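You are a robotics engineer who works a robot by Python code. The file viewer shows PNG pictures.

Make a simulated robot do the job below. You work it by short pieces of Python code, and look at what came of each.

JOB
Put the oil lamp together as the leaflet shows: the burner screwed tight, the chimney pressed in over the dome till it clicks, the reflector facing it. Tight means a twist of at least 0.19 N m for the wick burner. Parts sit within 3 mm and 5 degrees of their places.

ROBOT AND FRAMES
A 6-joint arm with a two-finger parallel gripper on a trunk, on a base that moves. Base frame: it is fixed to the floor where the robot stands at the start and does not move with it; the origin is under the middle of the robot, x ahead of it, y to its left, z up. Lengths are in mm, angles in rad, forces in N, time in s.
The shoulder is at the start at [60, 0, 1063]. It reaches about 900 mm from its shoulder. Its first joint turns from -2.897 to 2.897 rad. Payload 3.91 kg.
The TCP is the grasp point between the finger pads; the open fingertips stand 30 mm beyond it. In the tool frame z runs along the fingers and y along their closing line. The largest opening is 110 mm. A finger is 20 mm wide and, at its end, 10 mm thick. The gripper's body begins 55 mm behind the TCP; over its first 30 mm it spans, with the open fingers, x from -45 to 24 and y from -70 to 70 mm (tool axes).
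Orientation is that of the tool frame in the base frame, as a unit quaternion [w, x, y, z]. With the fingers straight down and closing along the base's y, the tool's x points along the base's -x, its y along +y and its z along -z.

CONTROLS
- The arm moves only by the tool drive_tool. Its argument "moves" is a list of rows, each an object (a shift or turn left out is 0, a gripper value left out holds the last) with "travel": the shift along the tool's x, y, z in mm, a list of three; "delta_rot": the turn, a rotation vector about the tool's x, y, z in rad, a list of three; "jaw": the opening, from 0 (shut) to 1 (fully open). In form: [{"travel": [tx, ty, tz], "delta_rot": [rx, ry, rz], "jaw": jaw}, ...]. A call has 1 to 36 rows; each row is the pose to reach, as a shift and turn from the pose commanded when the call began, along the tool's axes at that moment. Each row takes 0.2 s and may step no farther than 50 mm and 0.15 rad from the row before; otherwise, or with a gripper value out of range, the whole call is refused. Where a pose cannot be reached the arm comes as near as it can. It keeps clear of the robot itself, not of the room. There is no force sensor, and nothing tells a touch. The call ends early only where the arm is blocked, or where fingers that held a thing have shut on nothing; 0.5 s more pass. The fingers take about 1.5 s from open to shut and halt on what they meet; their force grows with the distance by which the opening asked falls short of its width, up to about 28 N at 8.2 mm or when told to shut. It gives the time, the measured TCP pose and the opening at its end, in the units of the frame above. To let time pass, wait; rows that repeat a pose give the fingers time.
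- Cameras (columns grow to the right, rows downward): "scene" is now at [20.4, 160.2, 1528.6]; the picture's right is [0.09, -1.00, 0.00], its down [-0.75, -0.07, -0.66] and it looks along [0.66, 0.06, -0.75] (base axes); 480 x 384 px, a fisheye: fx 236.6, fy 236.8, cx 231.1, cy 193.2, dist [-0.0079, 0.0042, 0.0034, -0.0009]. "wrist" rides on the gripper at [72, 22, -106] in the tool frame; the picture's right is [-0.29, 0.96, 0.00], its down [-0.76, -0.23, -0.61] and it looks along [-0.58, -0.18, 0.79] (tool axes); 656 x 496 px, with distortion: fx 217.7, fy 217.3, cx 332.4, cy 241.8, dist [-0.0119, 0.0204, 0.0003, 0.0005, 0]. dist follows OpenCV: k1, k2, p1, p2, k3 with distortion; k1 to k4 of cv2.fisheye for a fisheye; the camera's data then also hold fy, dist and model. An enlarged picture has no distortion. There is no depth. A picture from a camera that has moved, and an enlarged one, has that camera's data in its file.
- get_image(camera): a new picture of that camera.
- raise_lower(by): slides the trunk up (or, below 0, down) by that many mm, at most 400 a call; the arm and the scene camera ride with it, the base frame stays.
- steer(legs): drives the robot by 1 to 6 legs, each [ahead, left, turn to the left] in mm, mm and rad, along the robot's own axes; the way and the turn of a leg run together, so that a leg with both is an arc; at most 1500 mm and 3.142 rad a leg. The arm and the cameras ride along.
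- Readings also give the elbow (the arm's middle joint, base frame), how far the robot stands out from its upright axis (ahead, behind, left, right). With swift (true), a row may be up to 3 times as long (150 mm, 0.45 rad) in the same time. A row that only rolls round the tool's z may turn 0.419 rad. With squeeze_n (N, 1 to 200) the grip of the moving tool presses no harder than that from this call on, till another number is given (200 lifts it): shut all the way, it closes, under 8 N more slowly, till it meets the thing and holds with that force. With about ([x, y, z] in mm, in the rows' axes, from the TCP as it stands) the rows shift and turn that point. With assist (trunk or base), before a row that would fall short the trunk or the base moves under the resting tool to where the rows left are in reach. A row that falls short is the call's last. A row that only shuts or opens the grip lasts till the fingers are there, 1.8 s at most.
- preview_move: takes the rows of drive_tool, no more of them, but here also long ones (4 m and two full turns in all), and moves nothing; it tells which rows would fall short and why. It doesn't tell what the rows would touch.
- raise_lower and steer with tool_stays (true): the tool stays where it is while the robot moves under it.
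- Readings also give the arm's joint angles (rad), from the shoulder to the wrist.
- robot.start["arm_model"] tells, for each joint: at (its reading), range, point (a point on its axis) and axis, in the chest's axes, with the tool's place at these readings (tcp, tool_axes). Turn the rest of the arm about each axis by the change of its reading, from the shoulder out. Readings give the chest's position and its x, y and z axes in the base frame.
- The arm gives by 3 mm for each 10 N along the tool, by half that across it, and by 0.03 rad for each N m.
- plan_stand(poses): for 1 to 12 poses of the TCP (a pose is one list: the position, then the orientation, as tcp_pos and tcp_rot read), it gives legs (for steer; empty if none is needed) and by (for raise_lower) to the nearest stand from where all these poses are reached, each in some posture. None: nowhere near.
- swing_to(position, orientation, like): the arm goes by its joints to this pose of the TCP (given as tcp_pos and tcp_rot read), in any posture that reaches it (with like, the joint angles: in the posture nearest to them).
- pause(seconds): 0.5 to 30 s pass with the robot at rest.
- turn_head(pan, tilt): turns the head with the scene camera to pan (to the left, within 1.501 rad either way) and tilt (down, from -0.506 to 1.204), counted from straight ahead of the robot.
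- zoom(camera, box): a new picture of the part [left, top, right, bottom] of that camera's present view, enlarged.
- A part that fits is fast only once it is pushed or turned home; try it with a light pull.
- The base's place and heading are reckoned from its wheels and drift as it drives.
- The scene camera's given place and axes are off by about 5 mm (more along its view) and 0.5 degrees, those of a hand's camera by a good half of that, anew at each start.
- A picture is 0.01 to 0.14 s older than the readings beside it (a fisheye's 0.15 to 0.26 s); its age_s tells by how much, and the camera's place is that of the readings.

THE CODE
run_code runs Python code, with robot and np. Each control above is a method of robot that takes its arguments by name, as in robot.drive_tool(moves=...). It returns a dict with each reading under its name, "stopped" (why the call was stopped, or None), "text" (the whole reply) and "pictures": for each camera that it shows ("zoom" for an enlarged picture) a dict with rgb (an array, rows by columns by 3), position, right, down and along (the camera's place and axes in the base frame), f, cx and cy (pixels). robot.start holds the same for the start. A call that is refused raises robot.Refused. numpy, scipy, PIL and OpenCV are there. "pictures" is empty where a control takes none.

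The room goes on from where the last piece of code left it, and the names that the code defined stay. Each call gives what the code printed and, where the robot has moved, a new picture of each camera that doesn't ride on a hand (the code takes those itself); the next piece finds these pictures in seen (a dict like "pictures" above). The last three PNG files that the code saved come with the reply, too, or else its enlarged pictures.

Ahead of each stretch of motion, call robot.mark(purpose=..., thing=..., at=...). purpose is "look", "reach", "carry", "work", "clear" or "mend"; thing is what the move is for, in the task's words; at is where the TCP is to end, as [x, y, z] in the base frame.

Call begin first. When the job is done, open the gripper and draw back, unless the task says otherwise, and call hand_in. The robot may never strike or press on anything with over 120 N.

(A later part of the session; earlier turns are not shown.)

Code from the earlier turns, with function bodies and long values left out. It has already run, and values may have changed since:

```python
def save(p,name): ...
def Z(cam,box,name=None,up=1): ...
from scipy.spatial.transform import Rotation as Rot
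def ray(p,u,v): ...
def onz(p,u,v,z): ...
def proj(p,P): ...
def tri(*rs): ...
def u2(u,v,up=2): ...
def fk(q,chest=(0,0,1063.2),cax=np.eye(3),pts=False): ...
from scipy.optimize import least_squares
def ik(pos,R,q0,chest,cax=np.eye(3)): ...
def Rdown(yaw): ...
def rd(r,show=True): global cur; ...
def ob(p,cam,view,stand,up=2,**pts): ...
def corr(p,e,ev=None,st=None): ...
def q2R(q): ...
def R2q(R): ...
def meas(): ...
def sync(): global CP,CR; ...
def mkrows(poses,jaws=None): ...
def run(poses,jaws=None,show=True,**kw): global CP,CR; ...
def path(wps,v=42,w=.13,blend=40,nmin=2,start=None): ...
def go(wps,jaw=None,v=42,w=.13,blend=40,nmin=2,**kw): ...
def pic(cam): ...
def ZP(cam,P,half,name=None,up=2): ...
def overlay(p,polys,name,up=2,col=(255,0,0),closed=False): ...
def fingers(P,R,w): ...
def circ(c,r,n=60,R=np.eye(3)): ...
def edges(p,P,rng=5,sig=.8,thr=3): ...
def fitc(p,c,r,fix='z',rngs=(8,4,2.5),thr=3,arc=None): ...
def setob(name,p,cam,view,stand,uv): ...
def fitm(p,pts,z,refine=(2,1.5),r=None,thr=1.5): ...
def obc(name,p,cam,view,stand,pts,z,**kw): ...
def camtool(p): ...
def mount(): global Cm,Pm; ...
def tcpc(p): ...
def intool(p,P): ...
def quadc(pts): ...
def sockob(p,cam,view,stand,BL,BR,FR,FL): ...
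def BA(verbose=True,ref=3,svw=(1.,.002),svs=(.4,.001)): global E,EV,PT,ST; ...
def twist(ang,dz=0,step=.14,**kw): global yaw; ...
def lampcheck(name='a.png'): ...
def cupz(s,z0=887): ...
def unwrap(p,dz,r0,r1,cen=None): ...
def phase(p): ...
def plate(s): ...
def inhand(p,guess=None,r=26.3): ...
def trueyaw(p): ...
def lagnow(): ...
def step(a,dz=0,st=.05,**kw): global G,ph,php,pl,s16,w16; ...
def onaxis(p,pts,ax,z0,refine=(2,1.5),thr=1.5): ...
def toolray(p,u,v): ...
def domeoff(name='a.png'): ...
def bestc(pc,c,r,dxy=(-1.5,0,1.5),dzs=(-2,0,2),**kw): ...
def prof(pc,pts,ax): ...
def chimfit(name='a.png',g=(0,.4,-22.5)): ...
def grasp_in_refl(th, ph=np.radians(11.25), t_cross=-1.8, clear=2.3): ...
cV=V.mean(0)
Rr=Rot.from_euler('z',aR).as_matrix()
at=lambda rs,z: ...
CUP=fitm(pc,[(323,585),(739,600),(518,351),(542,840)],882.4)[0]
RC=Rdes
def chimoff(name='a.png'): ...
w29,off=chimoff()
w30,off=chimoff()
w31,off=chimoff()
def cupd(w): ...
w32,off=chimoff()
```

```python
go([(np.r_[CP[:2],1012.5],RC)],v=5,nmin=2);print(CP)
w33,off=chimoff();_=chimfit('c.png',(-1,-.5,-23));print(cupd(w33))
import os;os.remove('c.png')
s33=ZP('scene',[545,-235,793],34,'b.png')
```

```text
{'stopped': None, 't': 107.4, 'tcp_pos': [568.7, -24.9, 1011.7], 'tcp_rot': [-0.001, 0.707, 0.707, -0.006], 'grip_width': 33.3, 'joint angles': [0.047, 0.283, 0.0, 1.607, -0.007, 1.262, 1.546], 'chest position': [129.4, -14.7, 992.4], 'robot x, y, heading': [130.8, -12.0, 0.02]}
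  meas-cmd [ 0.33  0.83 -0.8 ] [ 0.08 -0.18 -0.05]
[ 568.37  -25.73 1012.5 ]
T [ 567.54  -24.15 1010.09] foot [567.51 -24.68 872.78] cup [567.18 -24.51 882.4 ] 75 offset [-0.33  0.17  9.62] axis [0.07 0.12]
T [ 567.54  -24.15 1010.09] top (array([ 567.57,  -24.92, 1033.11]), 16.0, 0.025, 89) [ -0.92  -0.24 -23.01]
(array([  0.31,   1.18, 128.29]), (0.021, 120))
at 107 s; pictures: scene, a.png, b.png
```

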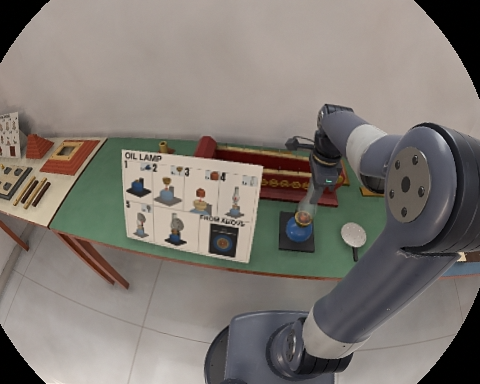

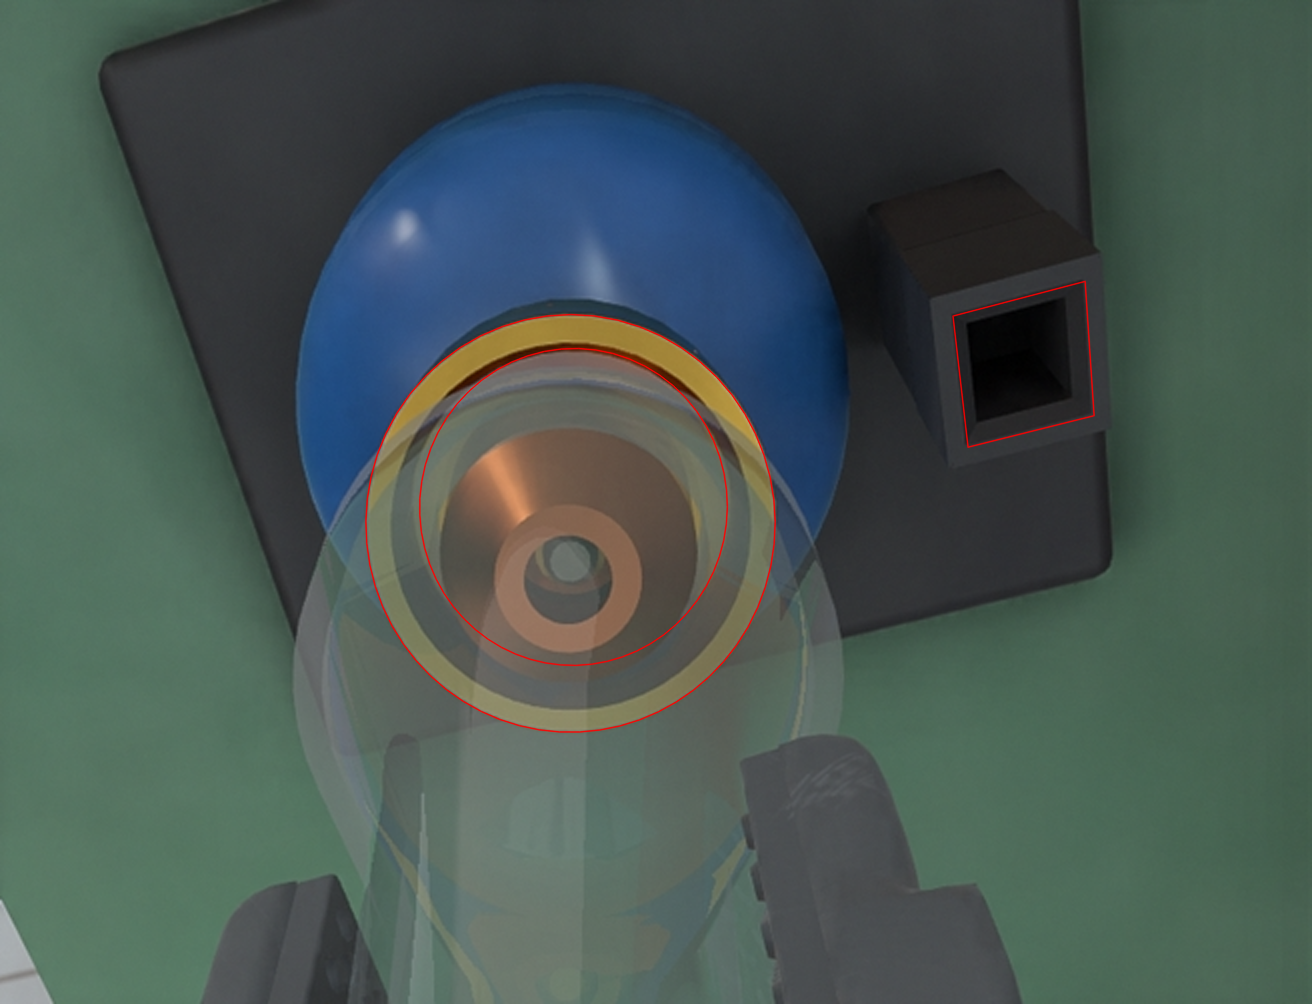

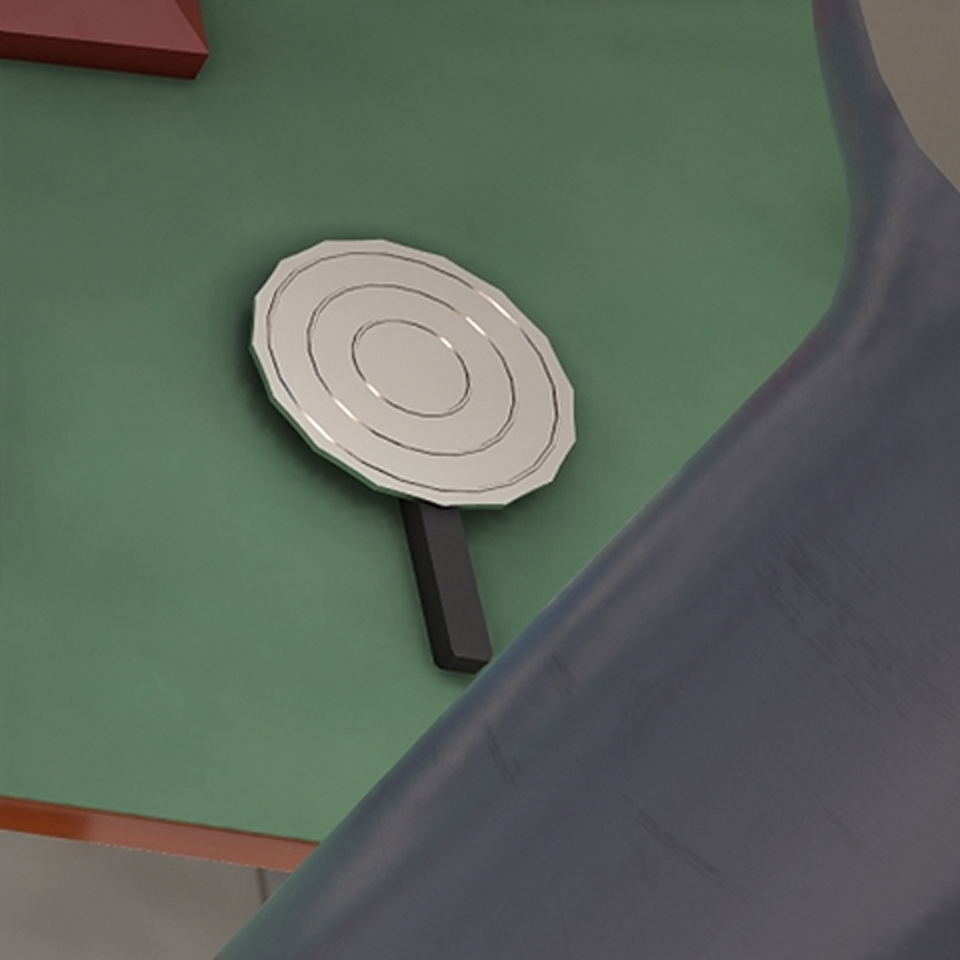

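```python
robot.mark(purpose='mend',thing='chimney',at=[568,-25,1008])
XY=CP[:2].copy()
ps=path([(np.r_[XY,1025],RC)],v=8);ps+=path([(np.r_[XY,1010.5],RC)],v=4,start=ps[-1]);run(ps)
def gauge():
    w=Z('wrist',[265,95,425,217]);T,R=tcpc(w);pc=corr(w,E['w']);b=bestc(pc,T+R@[.1,1.2,T[2]-882.2],26.3,dzs=(0,),dxy=(-.7,.7));g=intool(w,b[0])
    print('cmd above seat %.2f'%(CP[2]-1010),'actual above seat %.2f'%(g[2]-125.9),g[:2],b[2:],cur['tcp_pos'],cur['chest position']);return g[2]-125.9
gauge()
```

```text
{'stopped': None, 't': 109.5, 'tcp_pos': [569.3, -25.3, 1009.1], 'tcp_rot': [-0.002, 0.708, 0.706, -0.004], 'grip_width': 33.3, 'joint angles': [0.051, 0.283, 0.0, 1.616, -0.003, 1.251, 1.543], 'chest position': [129.4, -14.5, 992.4], 'robot x, y, heading': [130.8, -12.0, 0.02]}
  meas-cmd [ 0.93  0.43 -1.4 ] [ 0.32 -0.26 -0.21]
cmd above seat 0.50 actual above seat 0.44 [0.32 1.13] (0.024, 120) [569.3, -25.3, 1009.1] [129.4, -14.5, 992.4]
at 110 s; pictures: scene, 277_zoom.png
```

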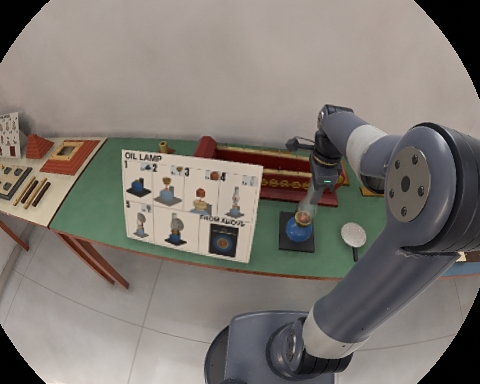

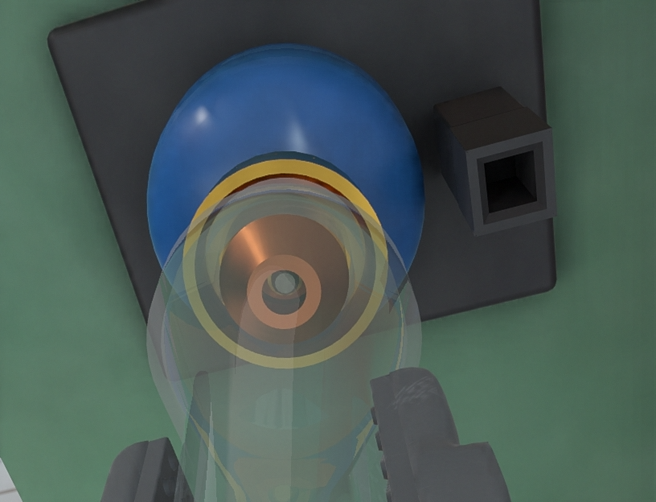

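```python
robot.mark(purpose='work',thing='chimney',at=[568,-25,1007])
def gauge():
    w=Z('wrist',[265,95,425,217]);T,R=tcpc(w);pc=corr(w,E['w']);b=bestc(pc,T+R@[.1,1.2,T[2]-882.2],26.3,dzs=(0,),dxy=(-.7,.7));g=intool(w,b[0])
    w2_=Z('wrist',[225,125,445,293]);top=intool(w2_,bestc(corr(w2_,E['w']),T+R@np.array([-.9,-.3,-23]),16,dxy=(0,),dzs=(-3,-1.5,0),thr=.7)[0])
    print('cmd %.2f'%(CP[2]-1010),'hand %.2f'%(g[2]-125.9),'chimney %.2f'%(g[2]-top[2]-148.9),g[:2],top,cur['tcp_pos'],cur['chest position'],cur['stopped']);return g[2]-top[2]-148.9,top[2]
for dz in(-4,-9,-13.5):
    go([(np.r_[XY,1010+dz],RC)],v=3,show=False);d,t=gauge()
    if d<-.6 or t<-24.5 or cur['stopped']: break
Z('wrist',[225,125,445,293],'a.png',2);
```

```text
cmd -4.00 hand 0.00 chimney 0.08 [0.09 0.95] [ -0.94  -0.25 -23.08] [569.7, -25.1, 1008.7] [127.9, -14.3, 993.0] None
cmd -9.00 hand 0.01 chimney 0.09 [0.09 0.95] [ -0.94  -0.25 -23.08] [569.7, -24.8, 1008.7] [127.4, -14.4, 993.0] None
cmd -13.50 hand -3.51 chimney -2.86 [0.4  0.54] [ -0.27   0.12 -23.65] [569.8, -25.9, 1006.2] [127.5, -14.4, 992.7] None
at 112 s; pictures: scene, a.png
```

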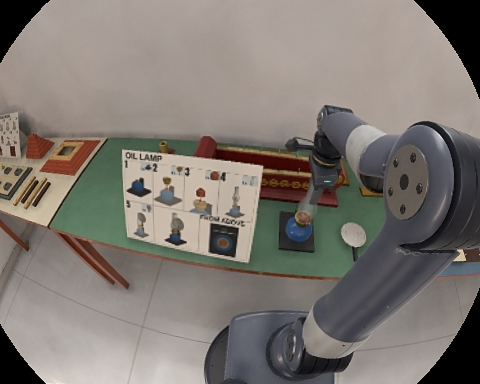

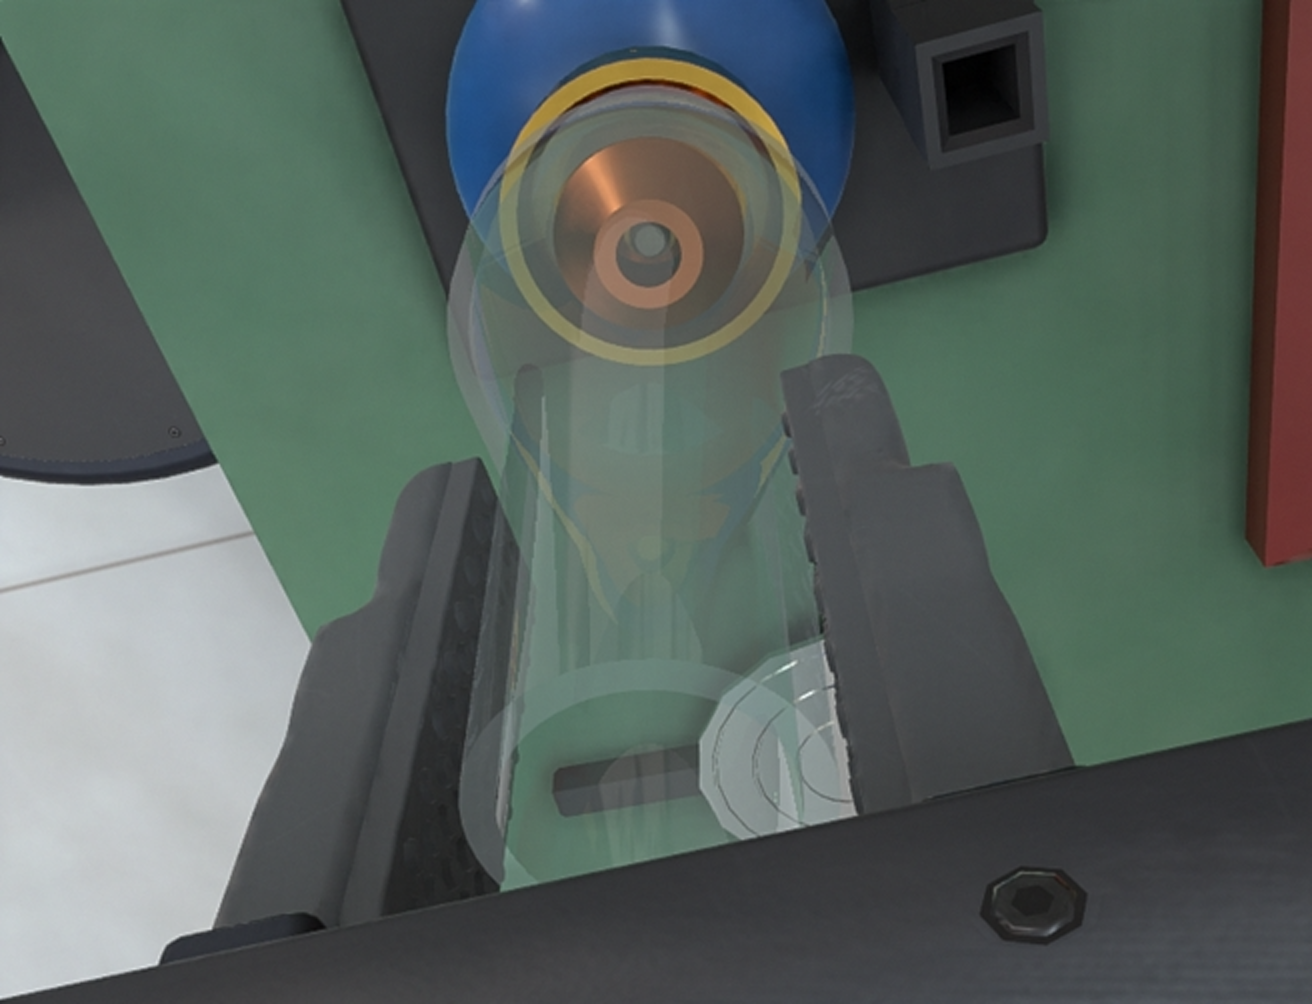

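```python
def gauge():
    w=Z('wrist',[265,95,425,217]);T,R=tcpc(w);pc=corr(w,E['w']);b=bestc(pc,T+R@[.2,.9,T[2]-882.2],26.3,dzs=(0,),dxy=(-.7,.7));g=intool(w,b[0])
    w2_=Z('wrist',[225,125,445,293],'a.png',2);tb=bestc(corr(w2_,E['w']),T+R@TOP,16,dxy=(-.5,.5),dzs=(-1,0,1),thr=.7);top=intool(w2_,tb[0])
    print('t',cur['t'],'cmd %.2f'%(CP[2]-1010),'hand %.2f'%(g[2]-125.9),'chimney %.2f'%(g[2]-top[2]-148.9),g[:2],top,tb[2:],cur['tcp_pos'],cur['chest position'],cur['grip_width']);return g[2]-top[2]-148.9,g[2]-125.9
TOP=np.array([-.9,-.25,-26.5]);d0,h0=gauge()
robot.mark(purpose='work',thing='chimney',at=[568,-25,1009])
for dz in(1.3,2.6):
    go([(np.r_[XY,1010+h0+dz],RC)],v=5,show=False);d,h=gauge()
    if h-h0>.5: break
```

```text
t 112.5 cmd -13.50 hand -3.50 chimney 0.10 [0.4  0.54] [ -1.02  -0.05 -26.6 ] (0.029, 88) [569.8, -25.9, 1006.2] [127.5, -14.4, 992.7] 33.7
t 113.3 cmd -2.20 hand -3.69 chimney 0.34 [0.38 0.66] [ -0.87  -0.05 -27.03] (0.036, 80) [570.0, -25.9, 1006.3] [129.7, -14.7, 990.8] 33.5
t 113.8 cmd -0.90 hand -3.72 chimney 0.10 [0.38 0.67] [ -0.99  -0.12 -26.82] (0.028, 80) [570.1, -25.8, 1006.3] [129.8, -14.7, 991.0] 33.5
at 114 s; pictures: scene, a.png
```

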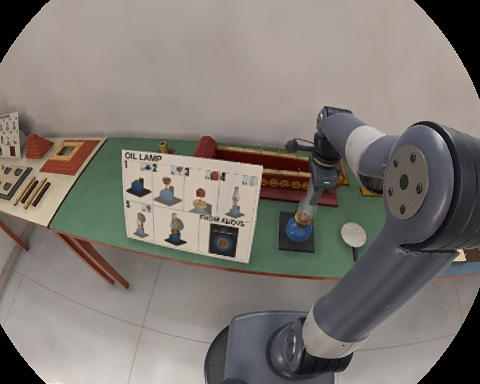

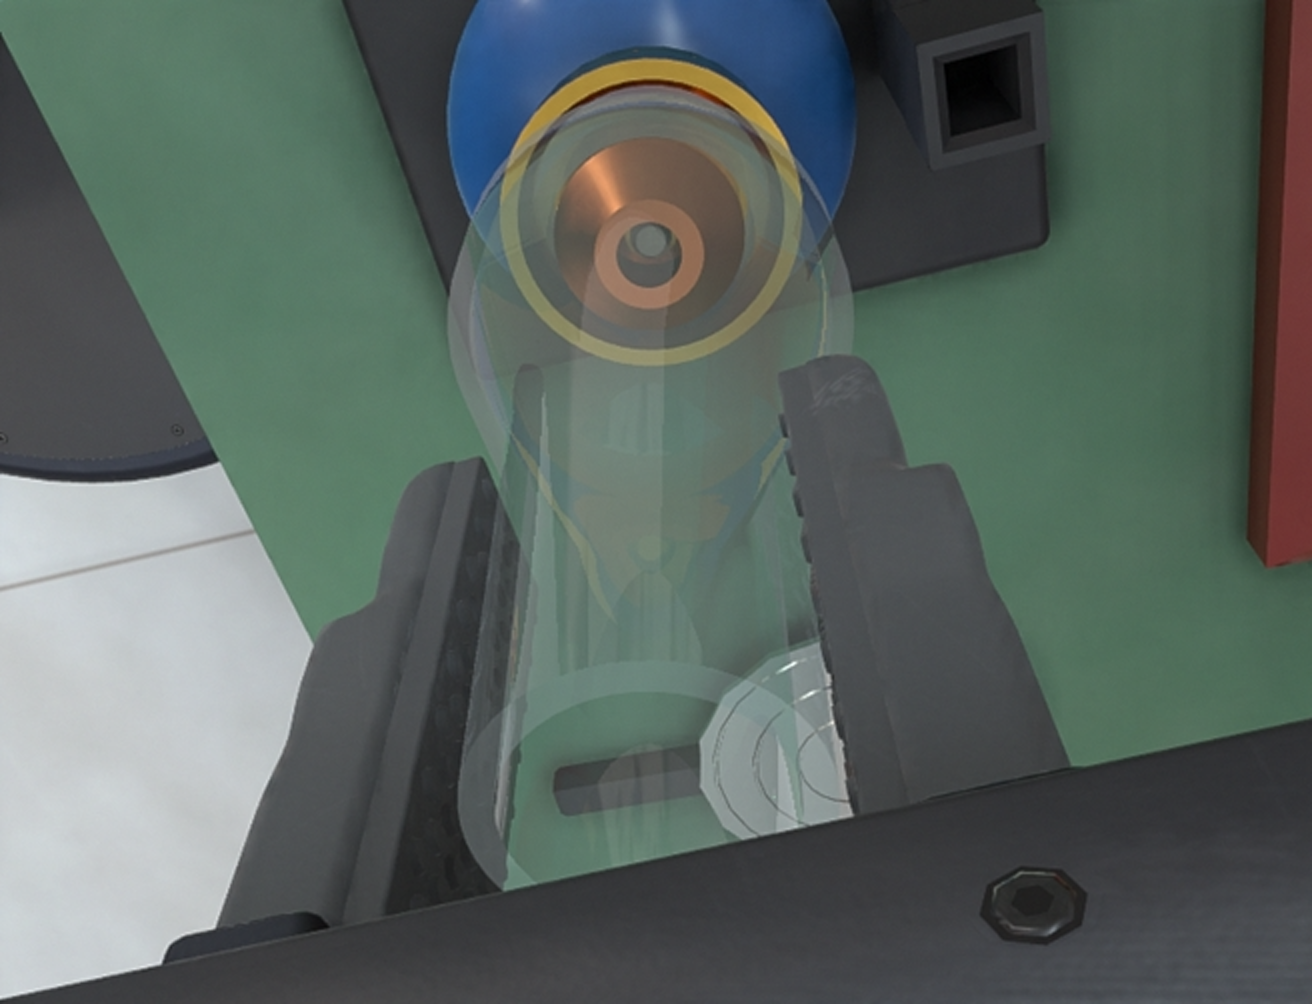

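```python
robot.mark(purpose='clear',thing='chimney',at=[568,-25,1009])
run([(CP,CR)],[62]);TOP=np.array([-.9,-.25,-24.8]);gauge()
```

```text
{'stopped': None, 't': 114.6, 'tcp_pos': [569.5, -23.8, 1007.0], 'tcp_rot': [-0.002, 0.707, 0.707, -0.01], 'grip_width': 62.5, 'joint angles': [0.044, 0.293, 0.0, 1.609, -0.01, 1.257, 1.552], 'chest position': [129.9, -14.6, 991.2], 'robot x, y, heading': [130.9, -12.0, 0.02]}
  meas-cmd [ 1.13  1.93 -2.1 ] [-0.17  0.23 -0.05]
t 114.6 cmd -0.90 hand -1.65 chimney -0.24 [-0.02  0.79] [ -1.88  -1.74 -24.41] (0.03, 82) [569.5, -23.8, 1007.0] [129.9, -14.6, 991.2] 62.5
at 115 s; pictures: scene, a.png
```

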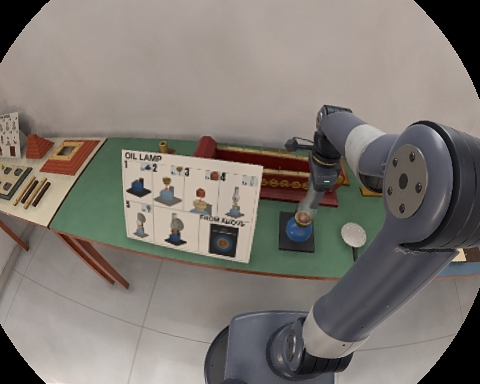

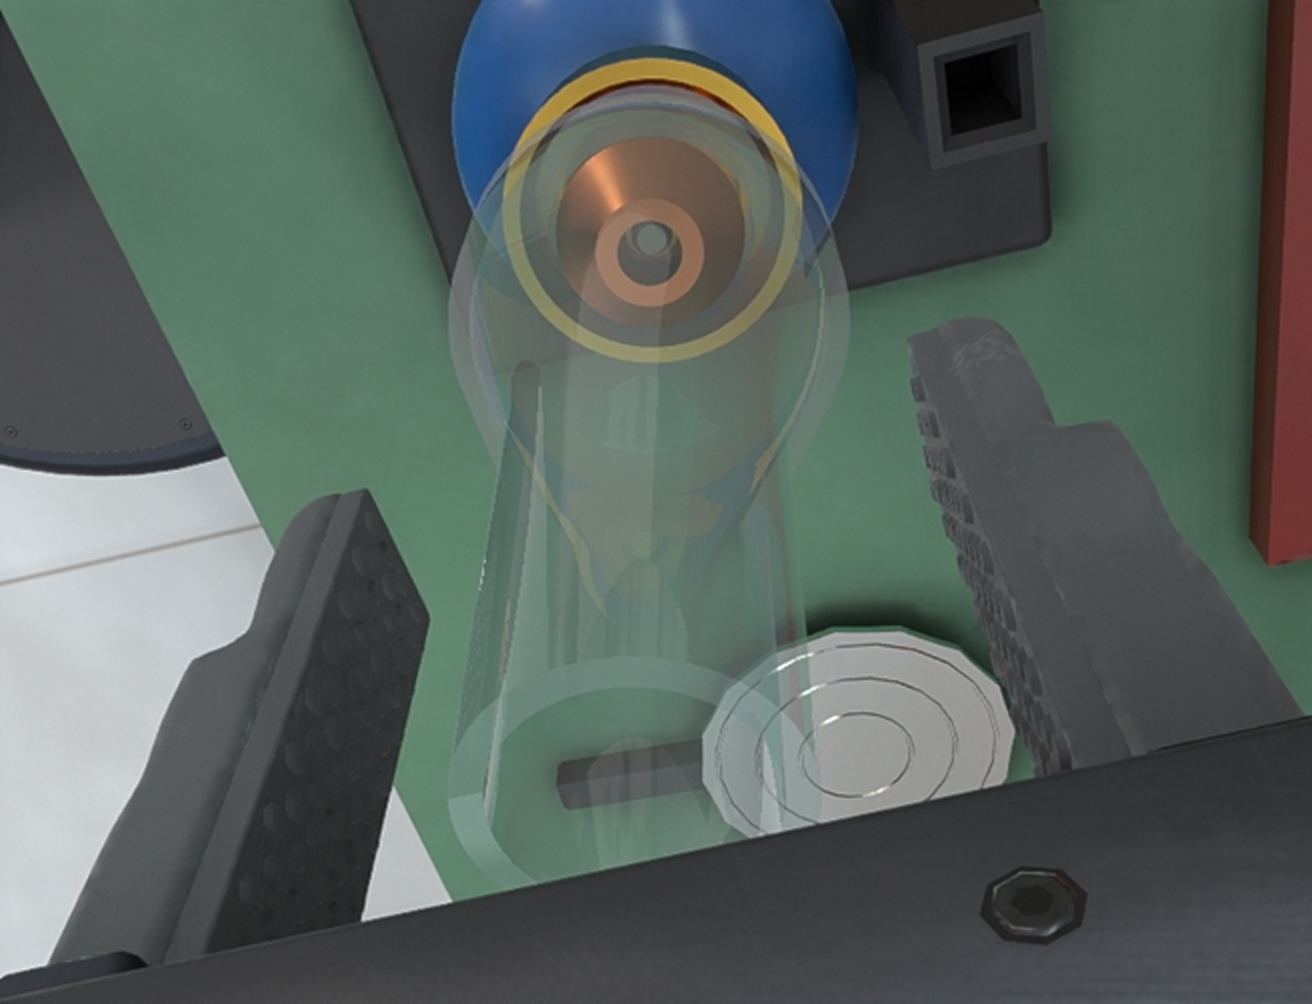

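```python
print(onz(corr(s33,E['s']),*u2(411,368),793.9),cV)
Pr=cV+[1.3,0,-1.1];TH=np.radians(57);gp,gR=grasp_in_refl(TH,clear=2.8)
Pg,Rg=Pr+Rr@gp,Rr@gR;print(Pg)
Ph=Pg+[2,-14,42]
mid=Rot.from_matrix(CR).as_matrix()@Rot.from_rotvec(Rot.from_matrix(CR.T@Rg).as_rotvec()*.55).as_matrix()
ps=path([(np.array([568.5,-60,1050]),CR),(np.array([569,-120,1055]),CR),(np.array([576,-255,990]),mid),(Ph,Rg)],v=42,w=.135,blend=25);print(len(ps))
jw=[70]*2+[110]*(len(ps)-2)
pv=robot.preview_move(moves=mkrows(ps+[(Pg,Rg)],jw+[110]));print(pv['text'])
q=cur['joint angles'];ch=np.array(cur['chest position']);cax=np.array(cur['chest axes'])
for P,R in ps[::3]+[ps[-1],(Pg,Rg)]:
    q,e=ik(P,R,q,ch,cax);print(P,q,round(e,1))
```

```text
[ 571.15 -237.95  793.9 ] [ 571.59 -236.86  793.91]
[ 576.05 -260.66  806.86]
12
every row is in reach
[ 568.41  -36.16 1021.55] [ 0.08  0.27  0.    1.59 -0.01  1.3   1.52] 0.0
[ 569.93 -137.84 1046.37] [0.37 0.31 0.   1.46 0.06 1.41 1.21] 0.0
[ 574.86 -233.01 1000.59] [0.68 0.62 0.   1.23 0.32 1.62 0.81] 0.0
[ 577.35 -267.94  897.1 ] [0.81 1.   0.   1.05 0.49 1.79 0.61] 0.0
[ 578.05 -274.66  848.86] [0.83 1.17 0.   0.94 0.54 1.87 0.55] 0.0
[ 576.05 -260.66  806.86] [0.82 1.23 0.   0.98 0.54 1.79 0.52] 0.0
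at 115 s; pictures: scene
```

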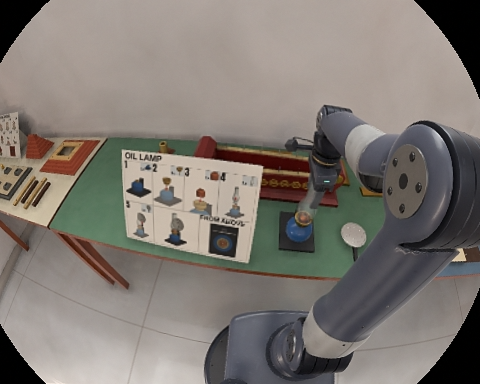

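```python
robot.mark(purpose='reach',thing='reflector',at=[float(v) for v in Pg.round()])
run(ps,jw)
w34=pic('wrist');save(w34,'c.png')
VR=np.array([[50.9*np.cos(np.pi-i*np.pi/8),50.9*np.sin(np.pi-i*np.pi/8),1.1] for i in range(17)])
STEM=[np.array([[-50,-6,-1.2],[-98.3,-6,-1.2],[-98.3,6,-1.2],[-50,6,-1.2]]),np.array([[-50,-6,-13.2],[-98.3,-6,-13.2],[-98.3,-6,-1.2]])]
def reflpolys(P,R): return [a@R.T+P for a in [VR]+STEM]
w34r=Z('wrist',[190,100,490,330]);overlay(corr(w34r,E['w']),reflpolys(Pr,Rr),'a.png')
s34=ZP('scene',Pr+[0,-30,30],50,'b.png')
```

```text
{'stopped': None, 't': 118.1, 'tcp_pos': [578.2, -276.9, 849.0], 'tcp_rot': [-0.361, 0.58, 0.66, 0.313], 'grip_width': 109.6, 'joint angles': [0.829, 1.178, 0.0, 0.937, 0.545, 1.874, 0.56], 'chest position': [128.5, -16.4, 992.9], 'robot x, y, heading': [130.8, -12.0, 0.02]}
  meas-cmd [ 0.15 -2.24  0.14] [ 0.03  0.33 -0.01]
at 118 s; pictures: scene, c.png, a.png, b.png
```

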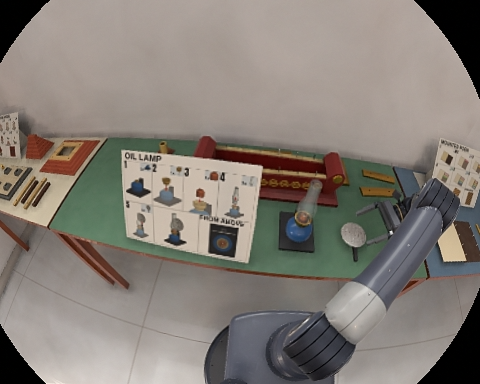

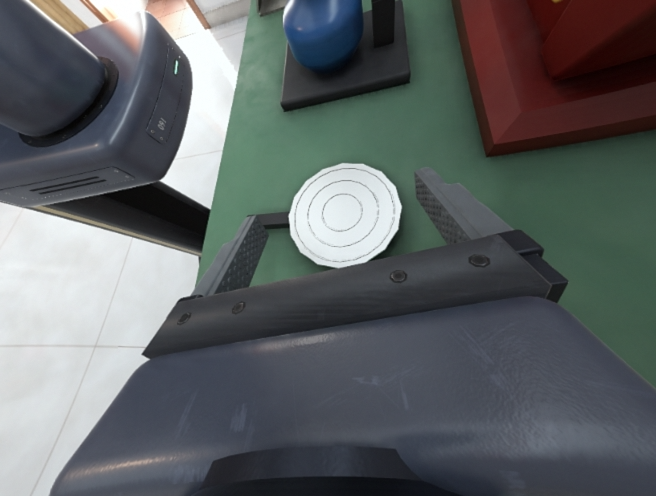

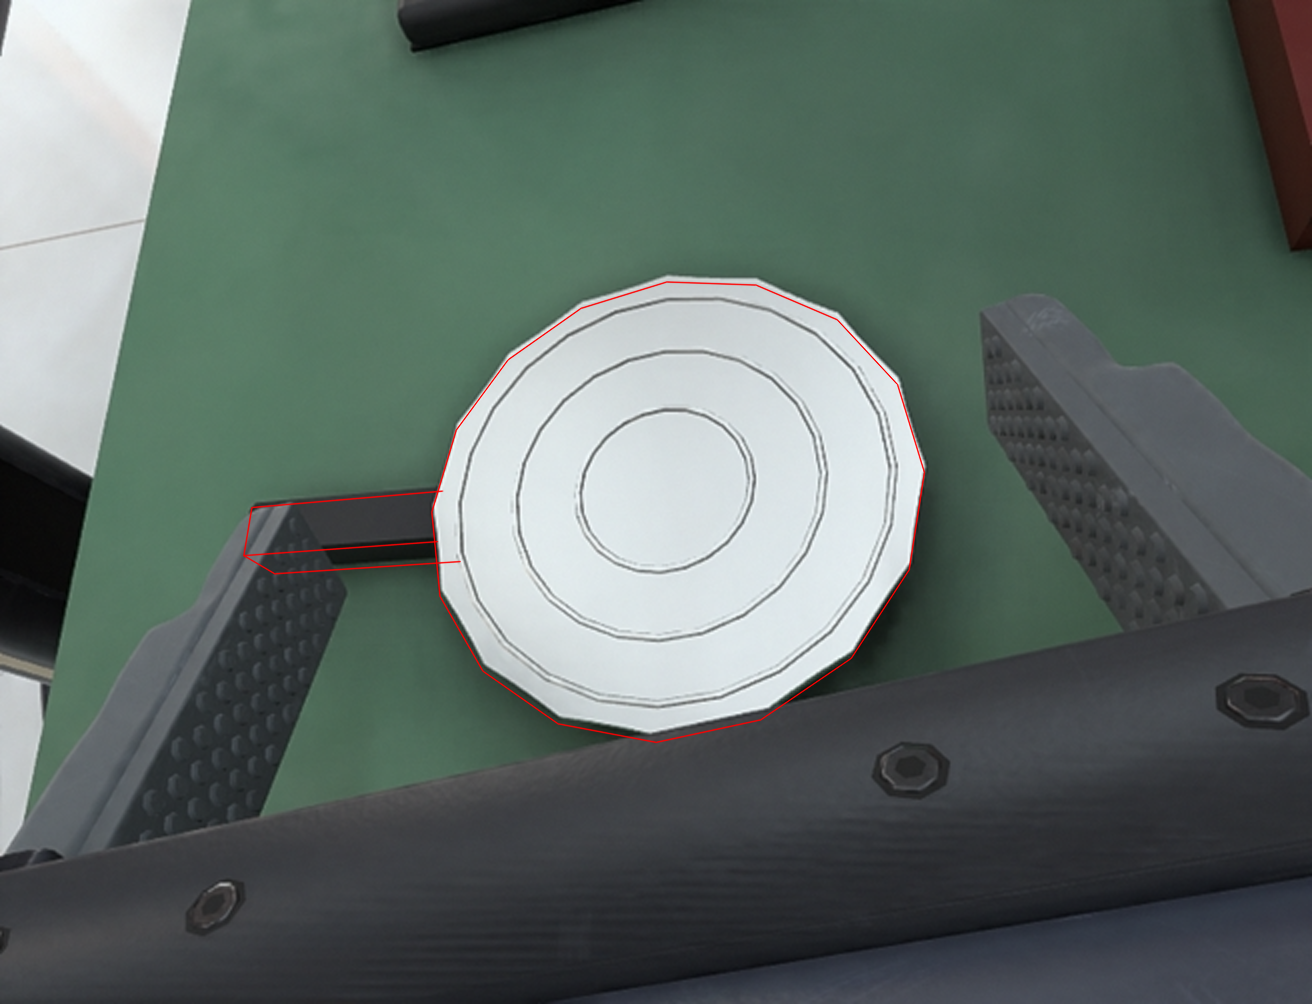

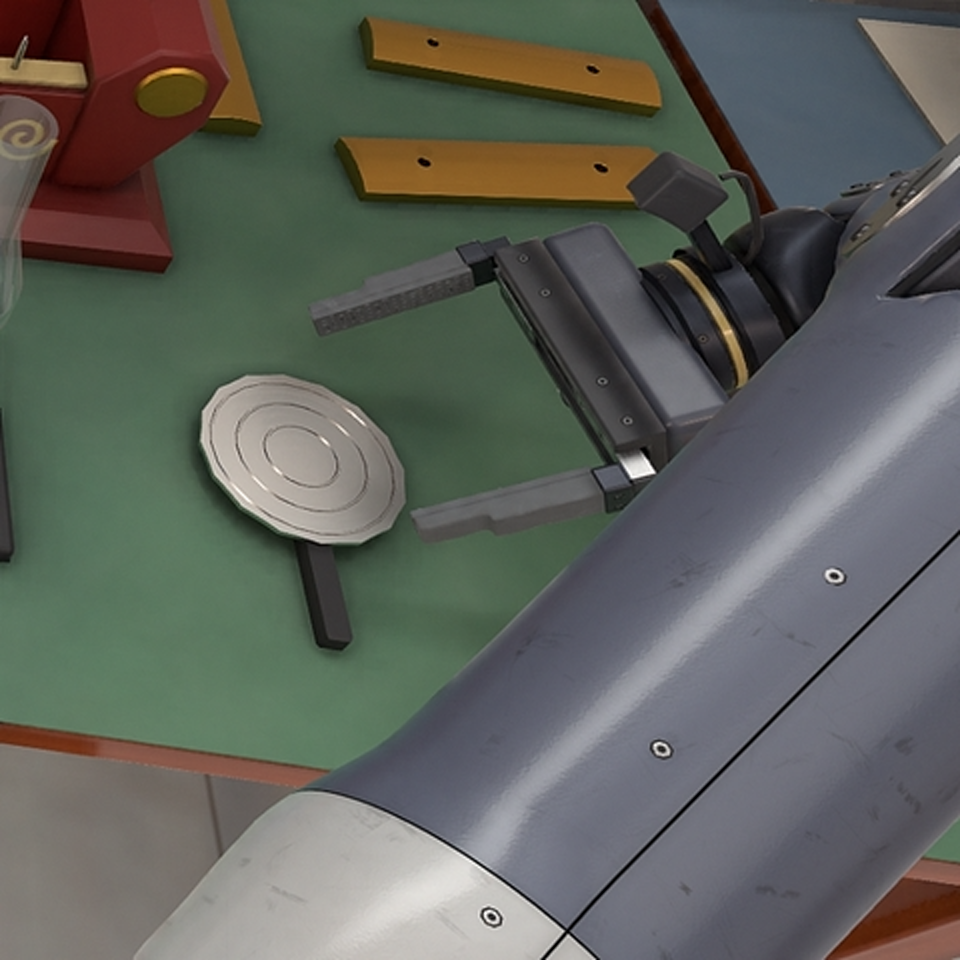

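```python
def fitpose(pc,segs,P,R,rngs=(6,3,1.5),prior=(5,.05),thr=3,n=7):
    P=np.array(P,float);P0,R0=P.copy(),R.copy()
    for rng in rngs:
        A=[];B=[];Q=[]
        for a,b in segs:
            for q in edges(pc,(np.linspace(a,b,n+2)[1:-1])@R.T+P,rng,thr=thr): A.append(a);B.append(b);Q.append(q)
        A,B,Q=map(np.array,(A,B,Q))
        def f(x):
            R_=Rot.from_rotvec(x[3:]).as_matrix()@R0;a=proj(pc,A@R_.T+P0+x[:3]);b=proj(pc,B@R_.T+P0+x[:3]);d=b-a;d/=np.linalg.norm(d,axis=1,keepdims=True)
            return np.r_[d[:,0]*(Q-a)[:,1]-d[:,1]*(Q-a)[:,0],.3*x[:3]/prior[0],.3*x[3:]/prior[1]]
        s=least_squares(f,np.r_[P-P0,Rot.from_matrix(R@R0.T).as_rotvec()],loss='soft_l1',f_scale=.3,x_scale=[1,1,1,.01,.01,.01])
        P=P0+s.x[:3];R=Rot.from_rotvec(s.x[3:]).as_matrix()@R0
    return P,R,round(float(np.median(abs(s.fun))),2),len(Q)
RSEG=[(VR[i],VR[i+1]) for i in range(16)]
P_,R_,m,n_=fitpose(corr(w34r,E['w']),RSEG,Pr,Rr);print(P_,np.degrees(Rot.from_matrix(R_).as_rotvec()),m,n_)
T,R=tcpc(w34r);print(T,np.degrees(Rot.from_matrix(R@CR.T).as_rotvec()))
Td=P_+R_@gp;print(Td,Td-T,np.degrees(Rot.from_matrix(R_@gR@R.T).as_rotvec()))
if np.linalg.norm(Td-Pg)<4:
    go([(CP+(Td-T)+[0,-.5,.3],Rg)],v=13)
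    w35r=Z('wrist',[190,100,490,330]);pc=corr(w35r,E['w']);P_,R_,m,n_=fitpose(pc,RSEG[:9],P_,R_,prior=(5,.01));T,R=tcpc(w35r)
    print(m,n_,'tcp in refl',R_.T@(T-P_),'wanted',gp,np.degrees(Rot.from_matrix(R_.T@R@gR.T).as_rotvec()))
    overlay(pc,reflpolys(P_,R_),'a.png');s35=ZP('scene',Pr+[-5,-15,5],32,'b.png')
```

```text
[ 573.12 -235.19  792.45] [ 0.14  0.05 -3.64] 0.12 112
[ 578.55 -273.84  847.99] [ 0.04  0.3  -0.17]
[ 576.32 -259.03  806.44] [ -2.23  14.81 -41.55] [ 0.09 -0.26  0.22]
{'stopped': None, 't': 119.5, 'tcp_pos': [576.7, -258.8, 806.0], 'tcp_rot': [-0.361, 0.58, 0.659, 0.314], 'grip_width': 109.6, 'joint angles': [0.813, 1.227, 0.0, 0.988, 0.543, 1.782, 0.518], 'chest position': [128.5, -16.4, 992.9], 'robot x, y, heading': [130.8, -12.0, 0.02]}
  meas-cmd [ 0.88  1.56 -1.61] [ 0.14  0.3  -0.12]
0.13 63 tcp in refl [  4.19 -22.08  13.05] wanted [  4.69 -23.55  14.04] [-0.09  0.21 -0.15]
at 120 s; pictures: scene, a.png, b.png
```

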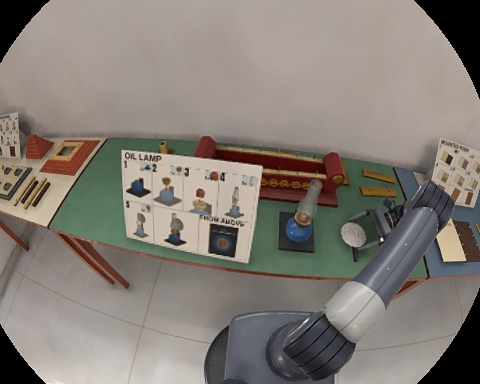

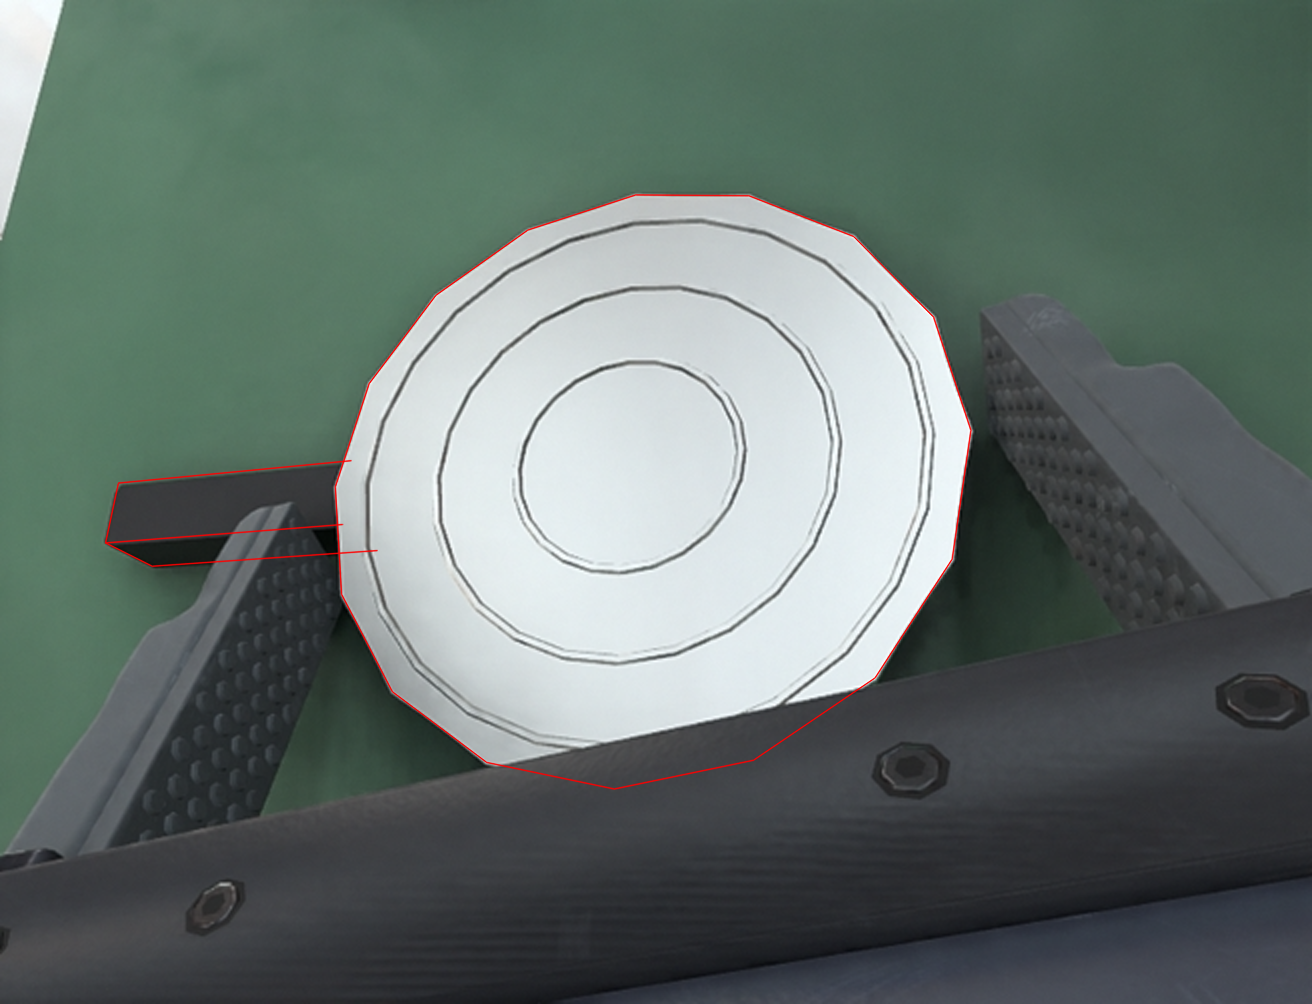

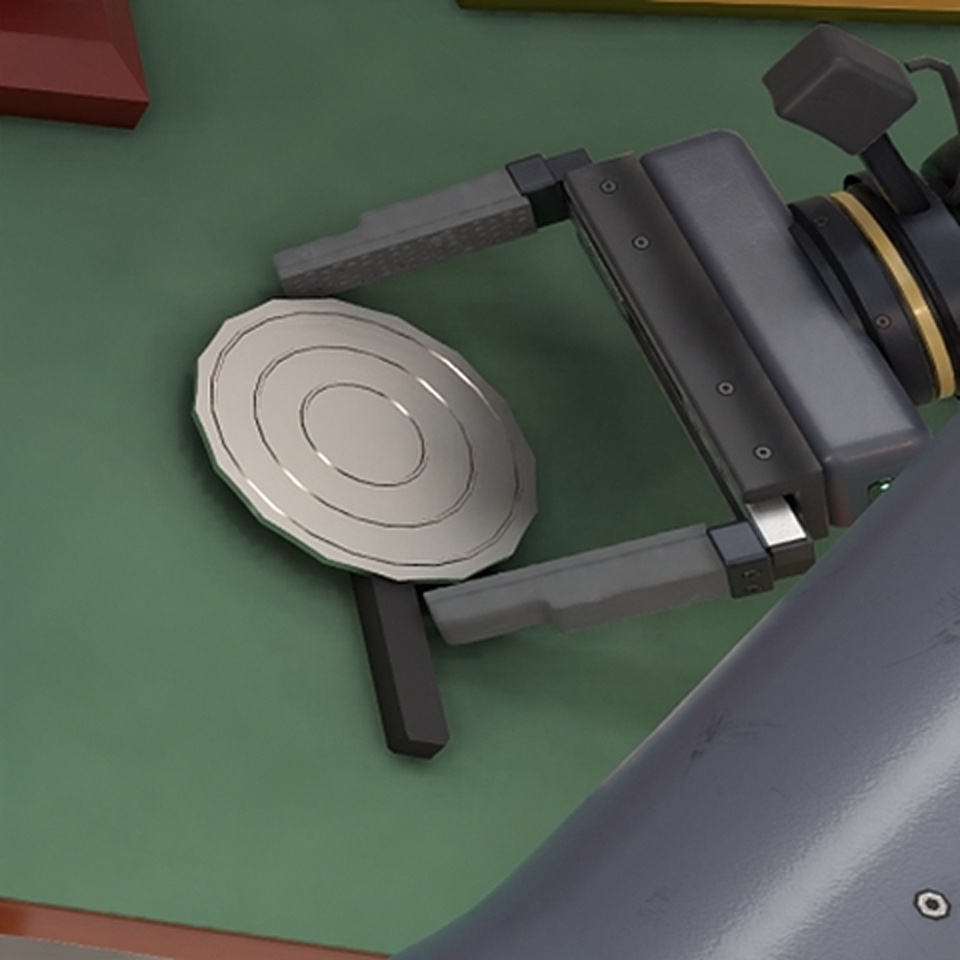

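```python
P=CP+[.3,-1.0,.3];run([(P,CR),(P,CR)],[110,0])
def inhandR(name='a.png',guess=None):
    global HP,HR
    w=Z('wrist',[190,100,490,330]);pc=corr(w,E['w']);T,R=tcpc(w)
    P_,R_,m,n_=fitpose(pc,RSEG[:10]+RSEG[13:],T+R@HP,R@HR,rngs=(8,4,2,1.5),prior=(5,.1))
    HP,HR=R.T@(P_-T),R.T@R_
    print(m,n_,'tcp in refl',R_.T@(T-P_),'rot',np.degrees(Rot.from_matrix(R_.T@R@gR.T).as_rotvec()))
    overlay(pc,reflpolys(P_,R_),name);return w,P_,R_
HP,HR=R.T@(P_-T),R.T@R_
inhandR();
if 95<cur['grip_width']<103:
    robot.mark(purpose='carry',thing='reflector',at=[608,-50,934])
    go([(CP+[0,0,70],CR)],v=26)
    inhandR('b.png');s36=ZP('scene',CP+[-5,10,-10],40,'c.png')
```

```text
{'stopped': None, 't': 120.6, 'tcp_pos': [577.1, -259.3, 805.9], 'tcp_rot': [-0.361, 0.58, 0.658, 0.315], 'grip_width': 98.0, 'joint angles': [0.815, 1.23, 0.0, 0.981, 0.543, 1.789, 0.52], 'chest position': [128.5, -16.4, 992.9], 'robot x, y, heading': [130.8, -12.0, 0.02]}
  meas-cmd [ 0.98  2.06 -2.01] [ 0.25  0.28 -0.23]
0.13 88 tcp in refl [  3.91 -24.61  13.67] rot [-0.26  0.28 -2.34]
{'stopped': None, 't': 122.0, 'tcp_pos': [577.9, -262.2, 876.0], 'tcp_rot': [-0.361, 0.58, 0.659, 0.314], 'grip_width': 98.0, 'joint angles': [0.815, 1.105, 0.0, 0.998, 0.557, 1.881, 0.579], 'chest position': [128.5, -16.4, 992.9], 'robot x, y, heading': [130.8, -12.0, 0.02]}
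  meas-cmd [ 1.78 -0.84 -1.91] [ 0.14  0.3  -0.12]
0.13 88 tcp in refl [  3.95 -24.68  13.68] rot [-0.21  0.31 -2.3 ]
at 122 s; pictures: scene, a.png, b.png, c.png
```

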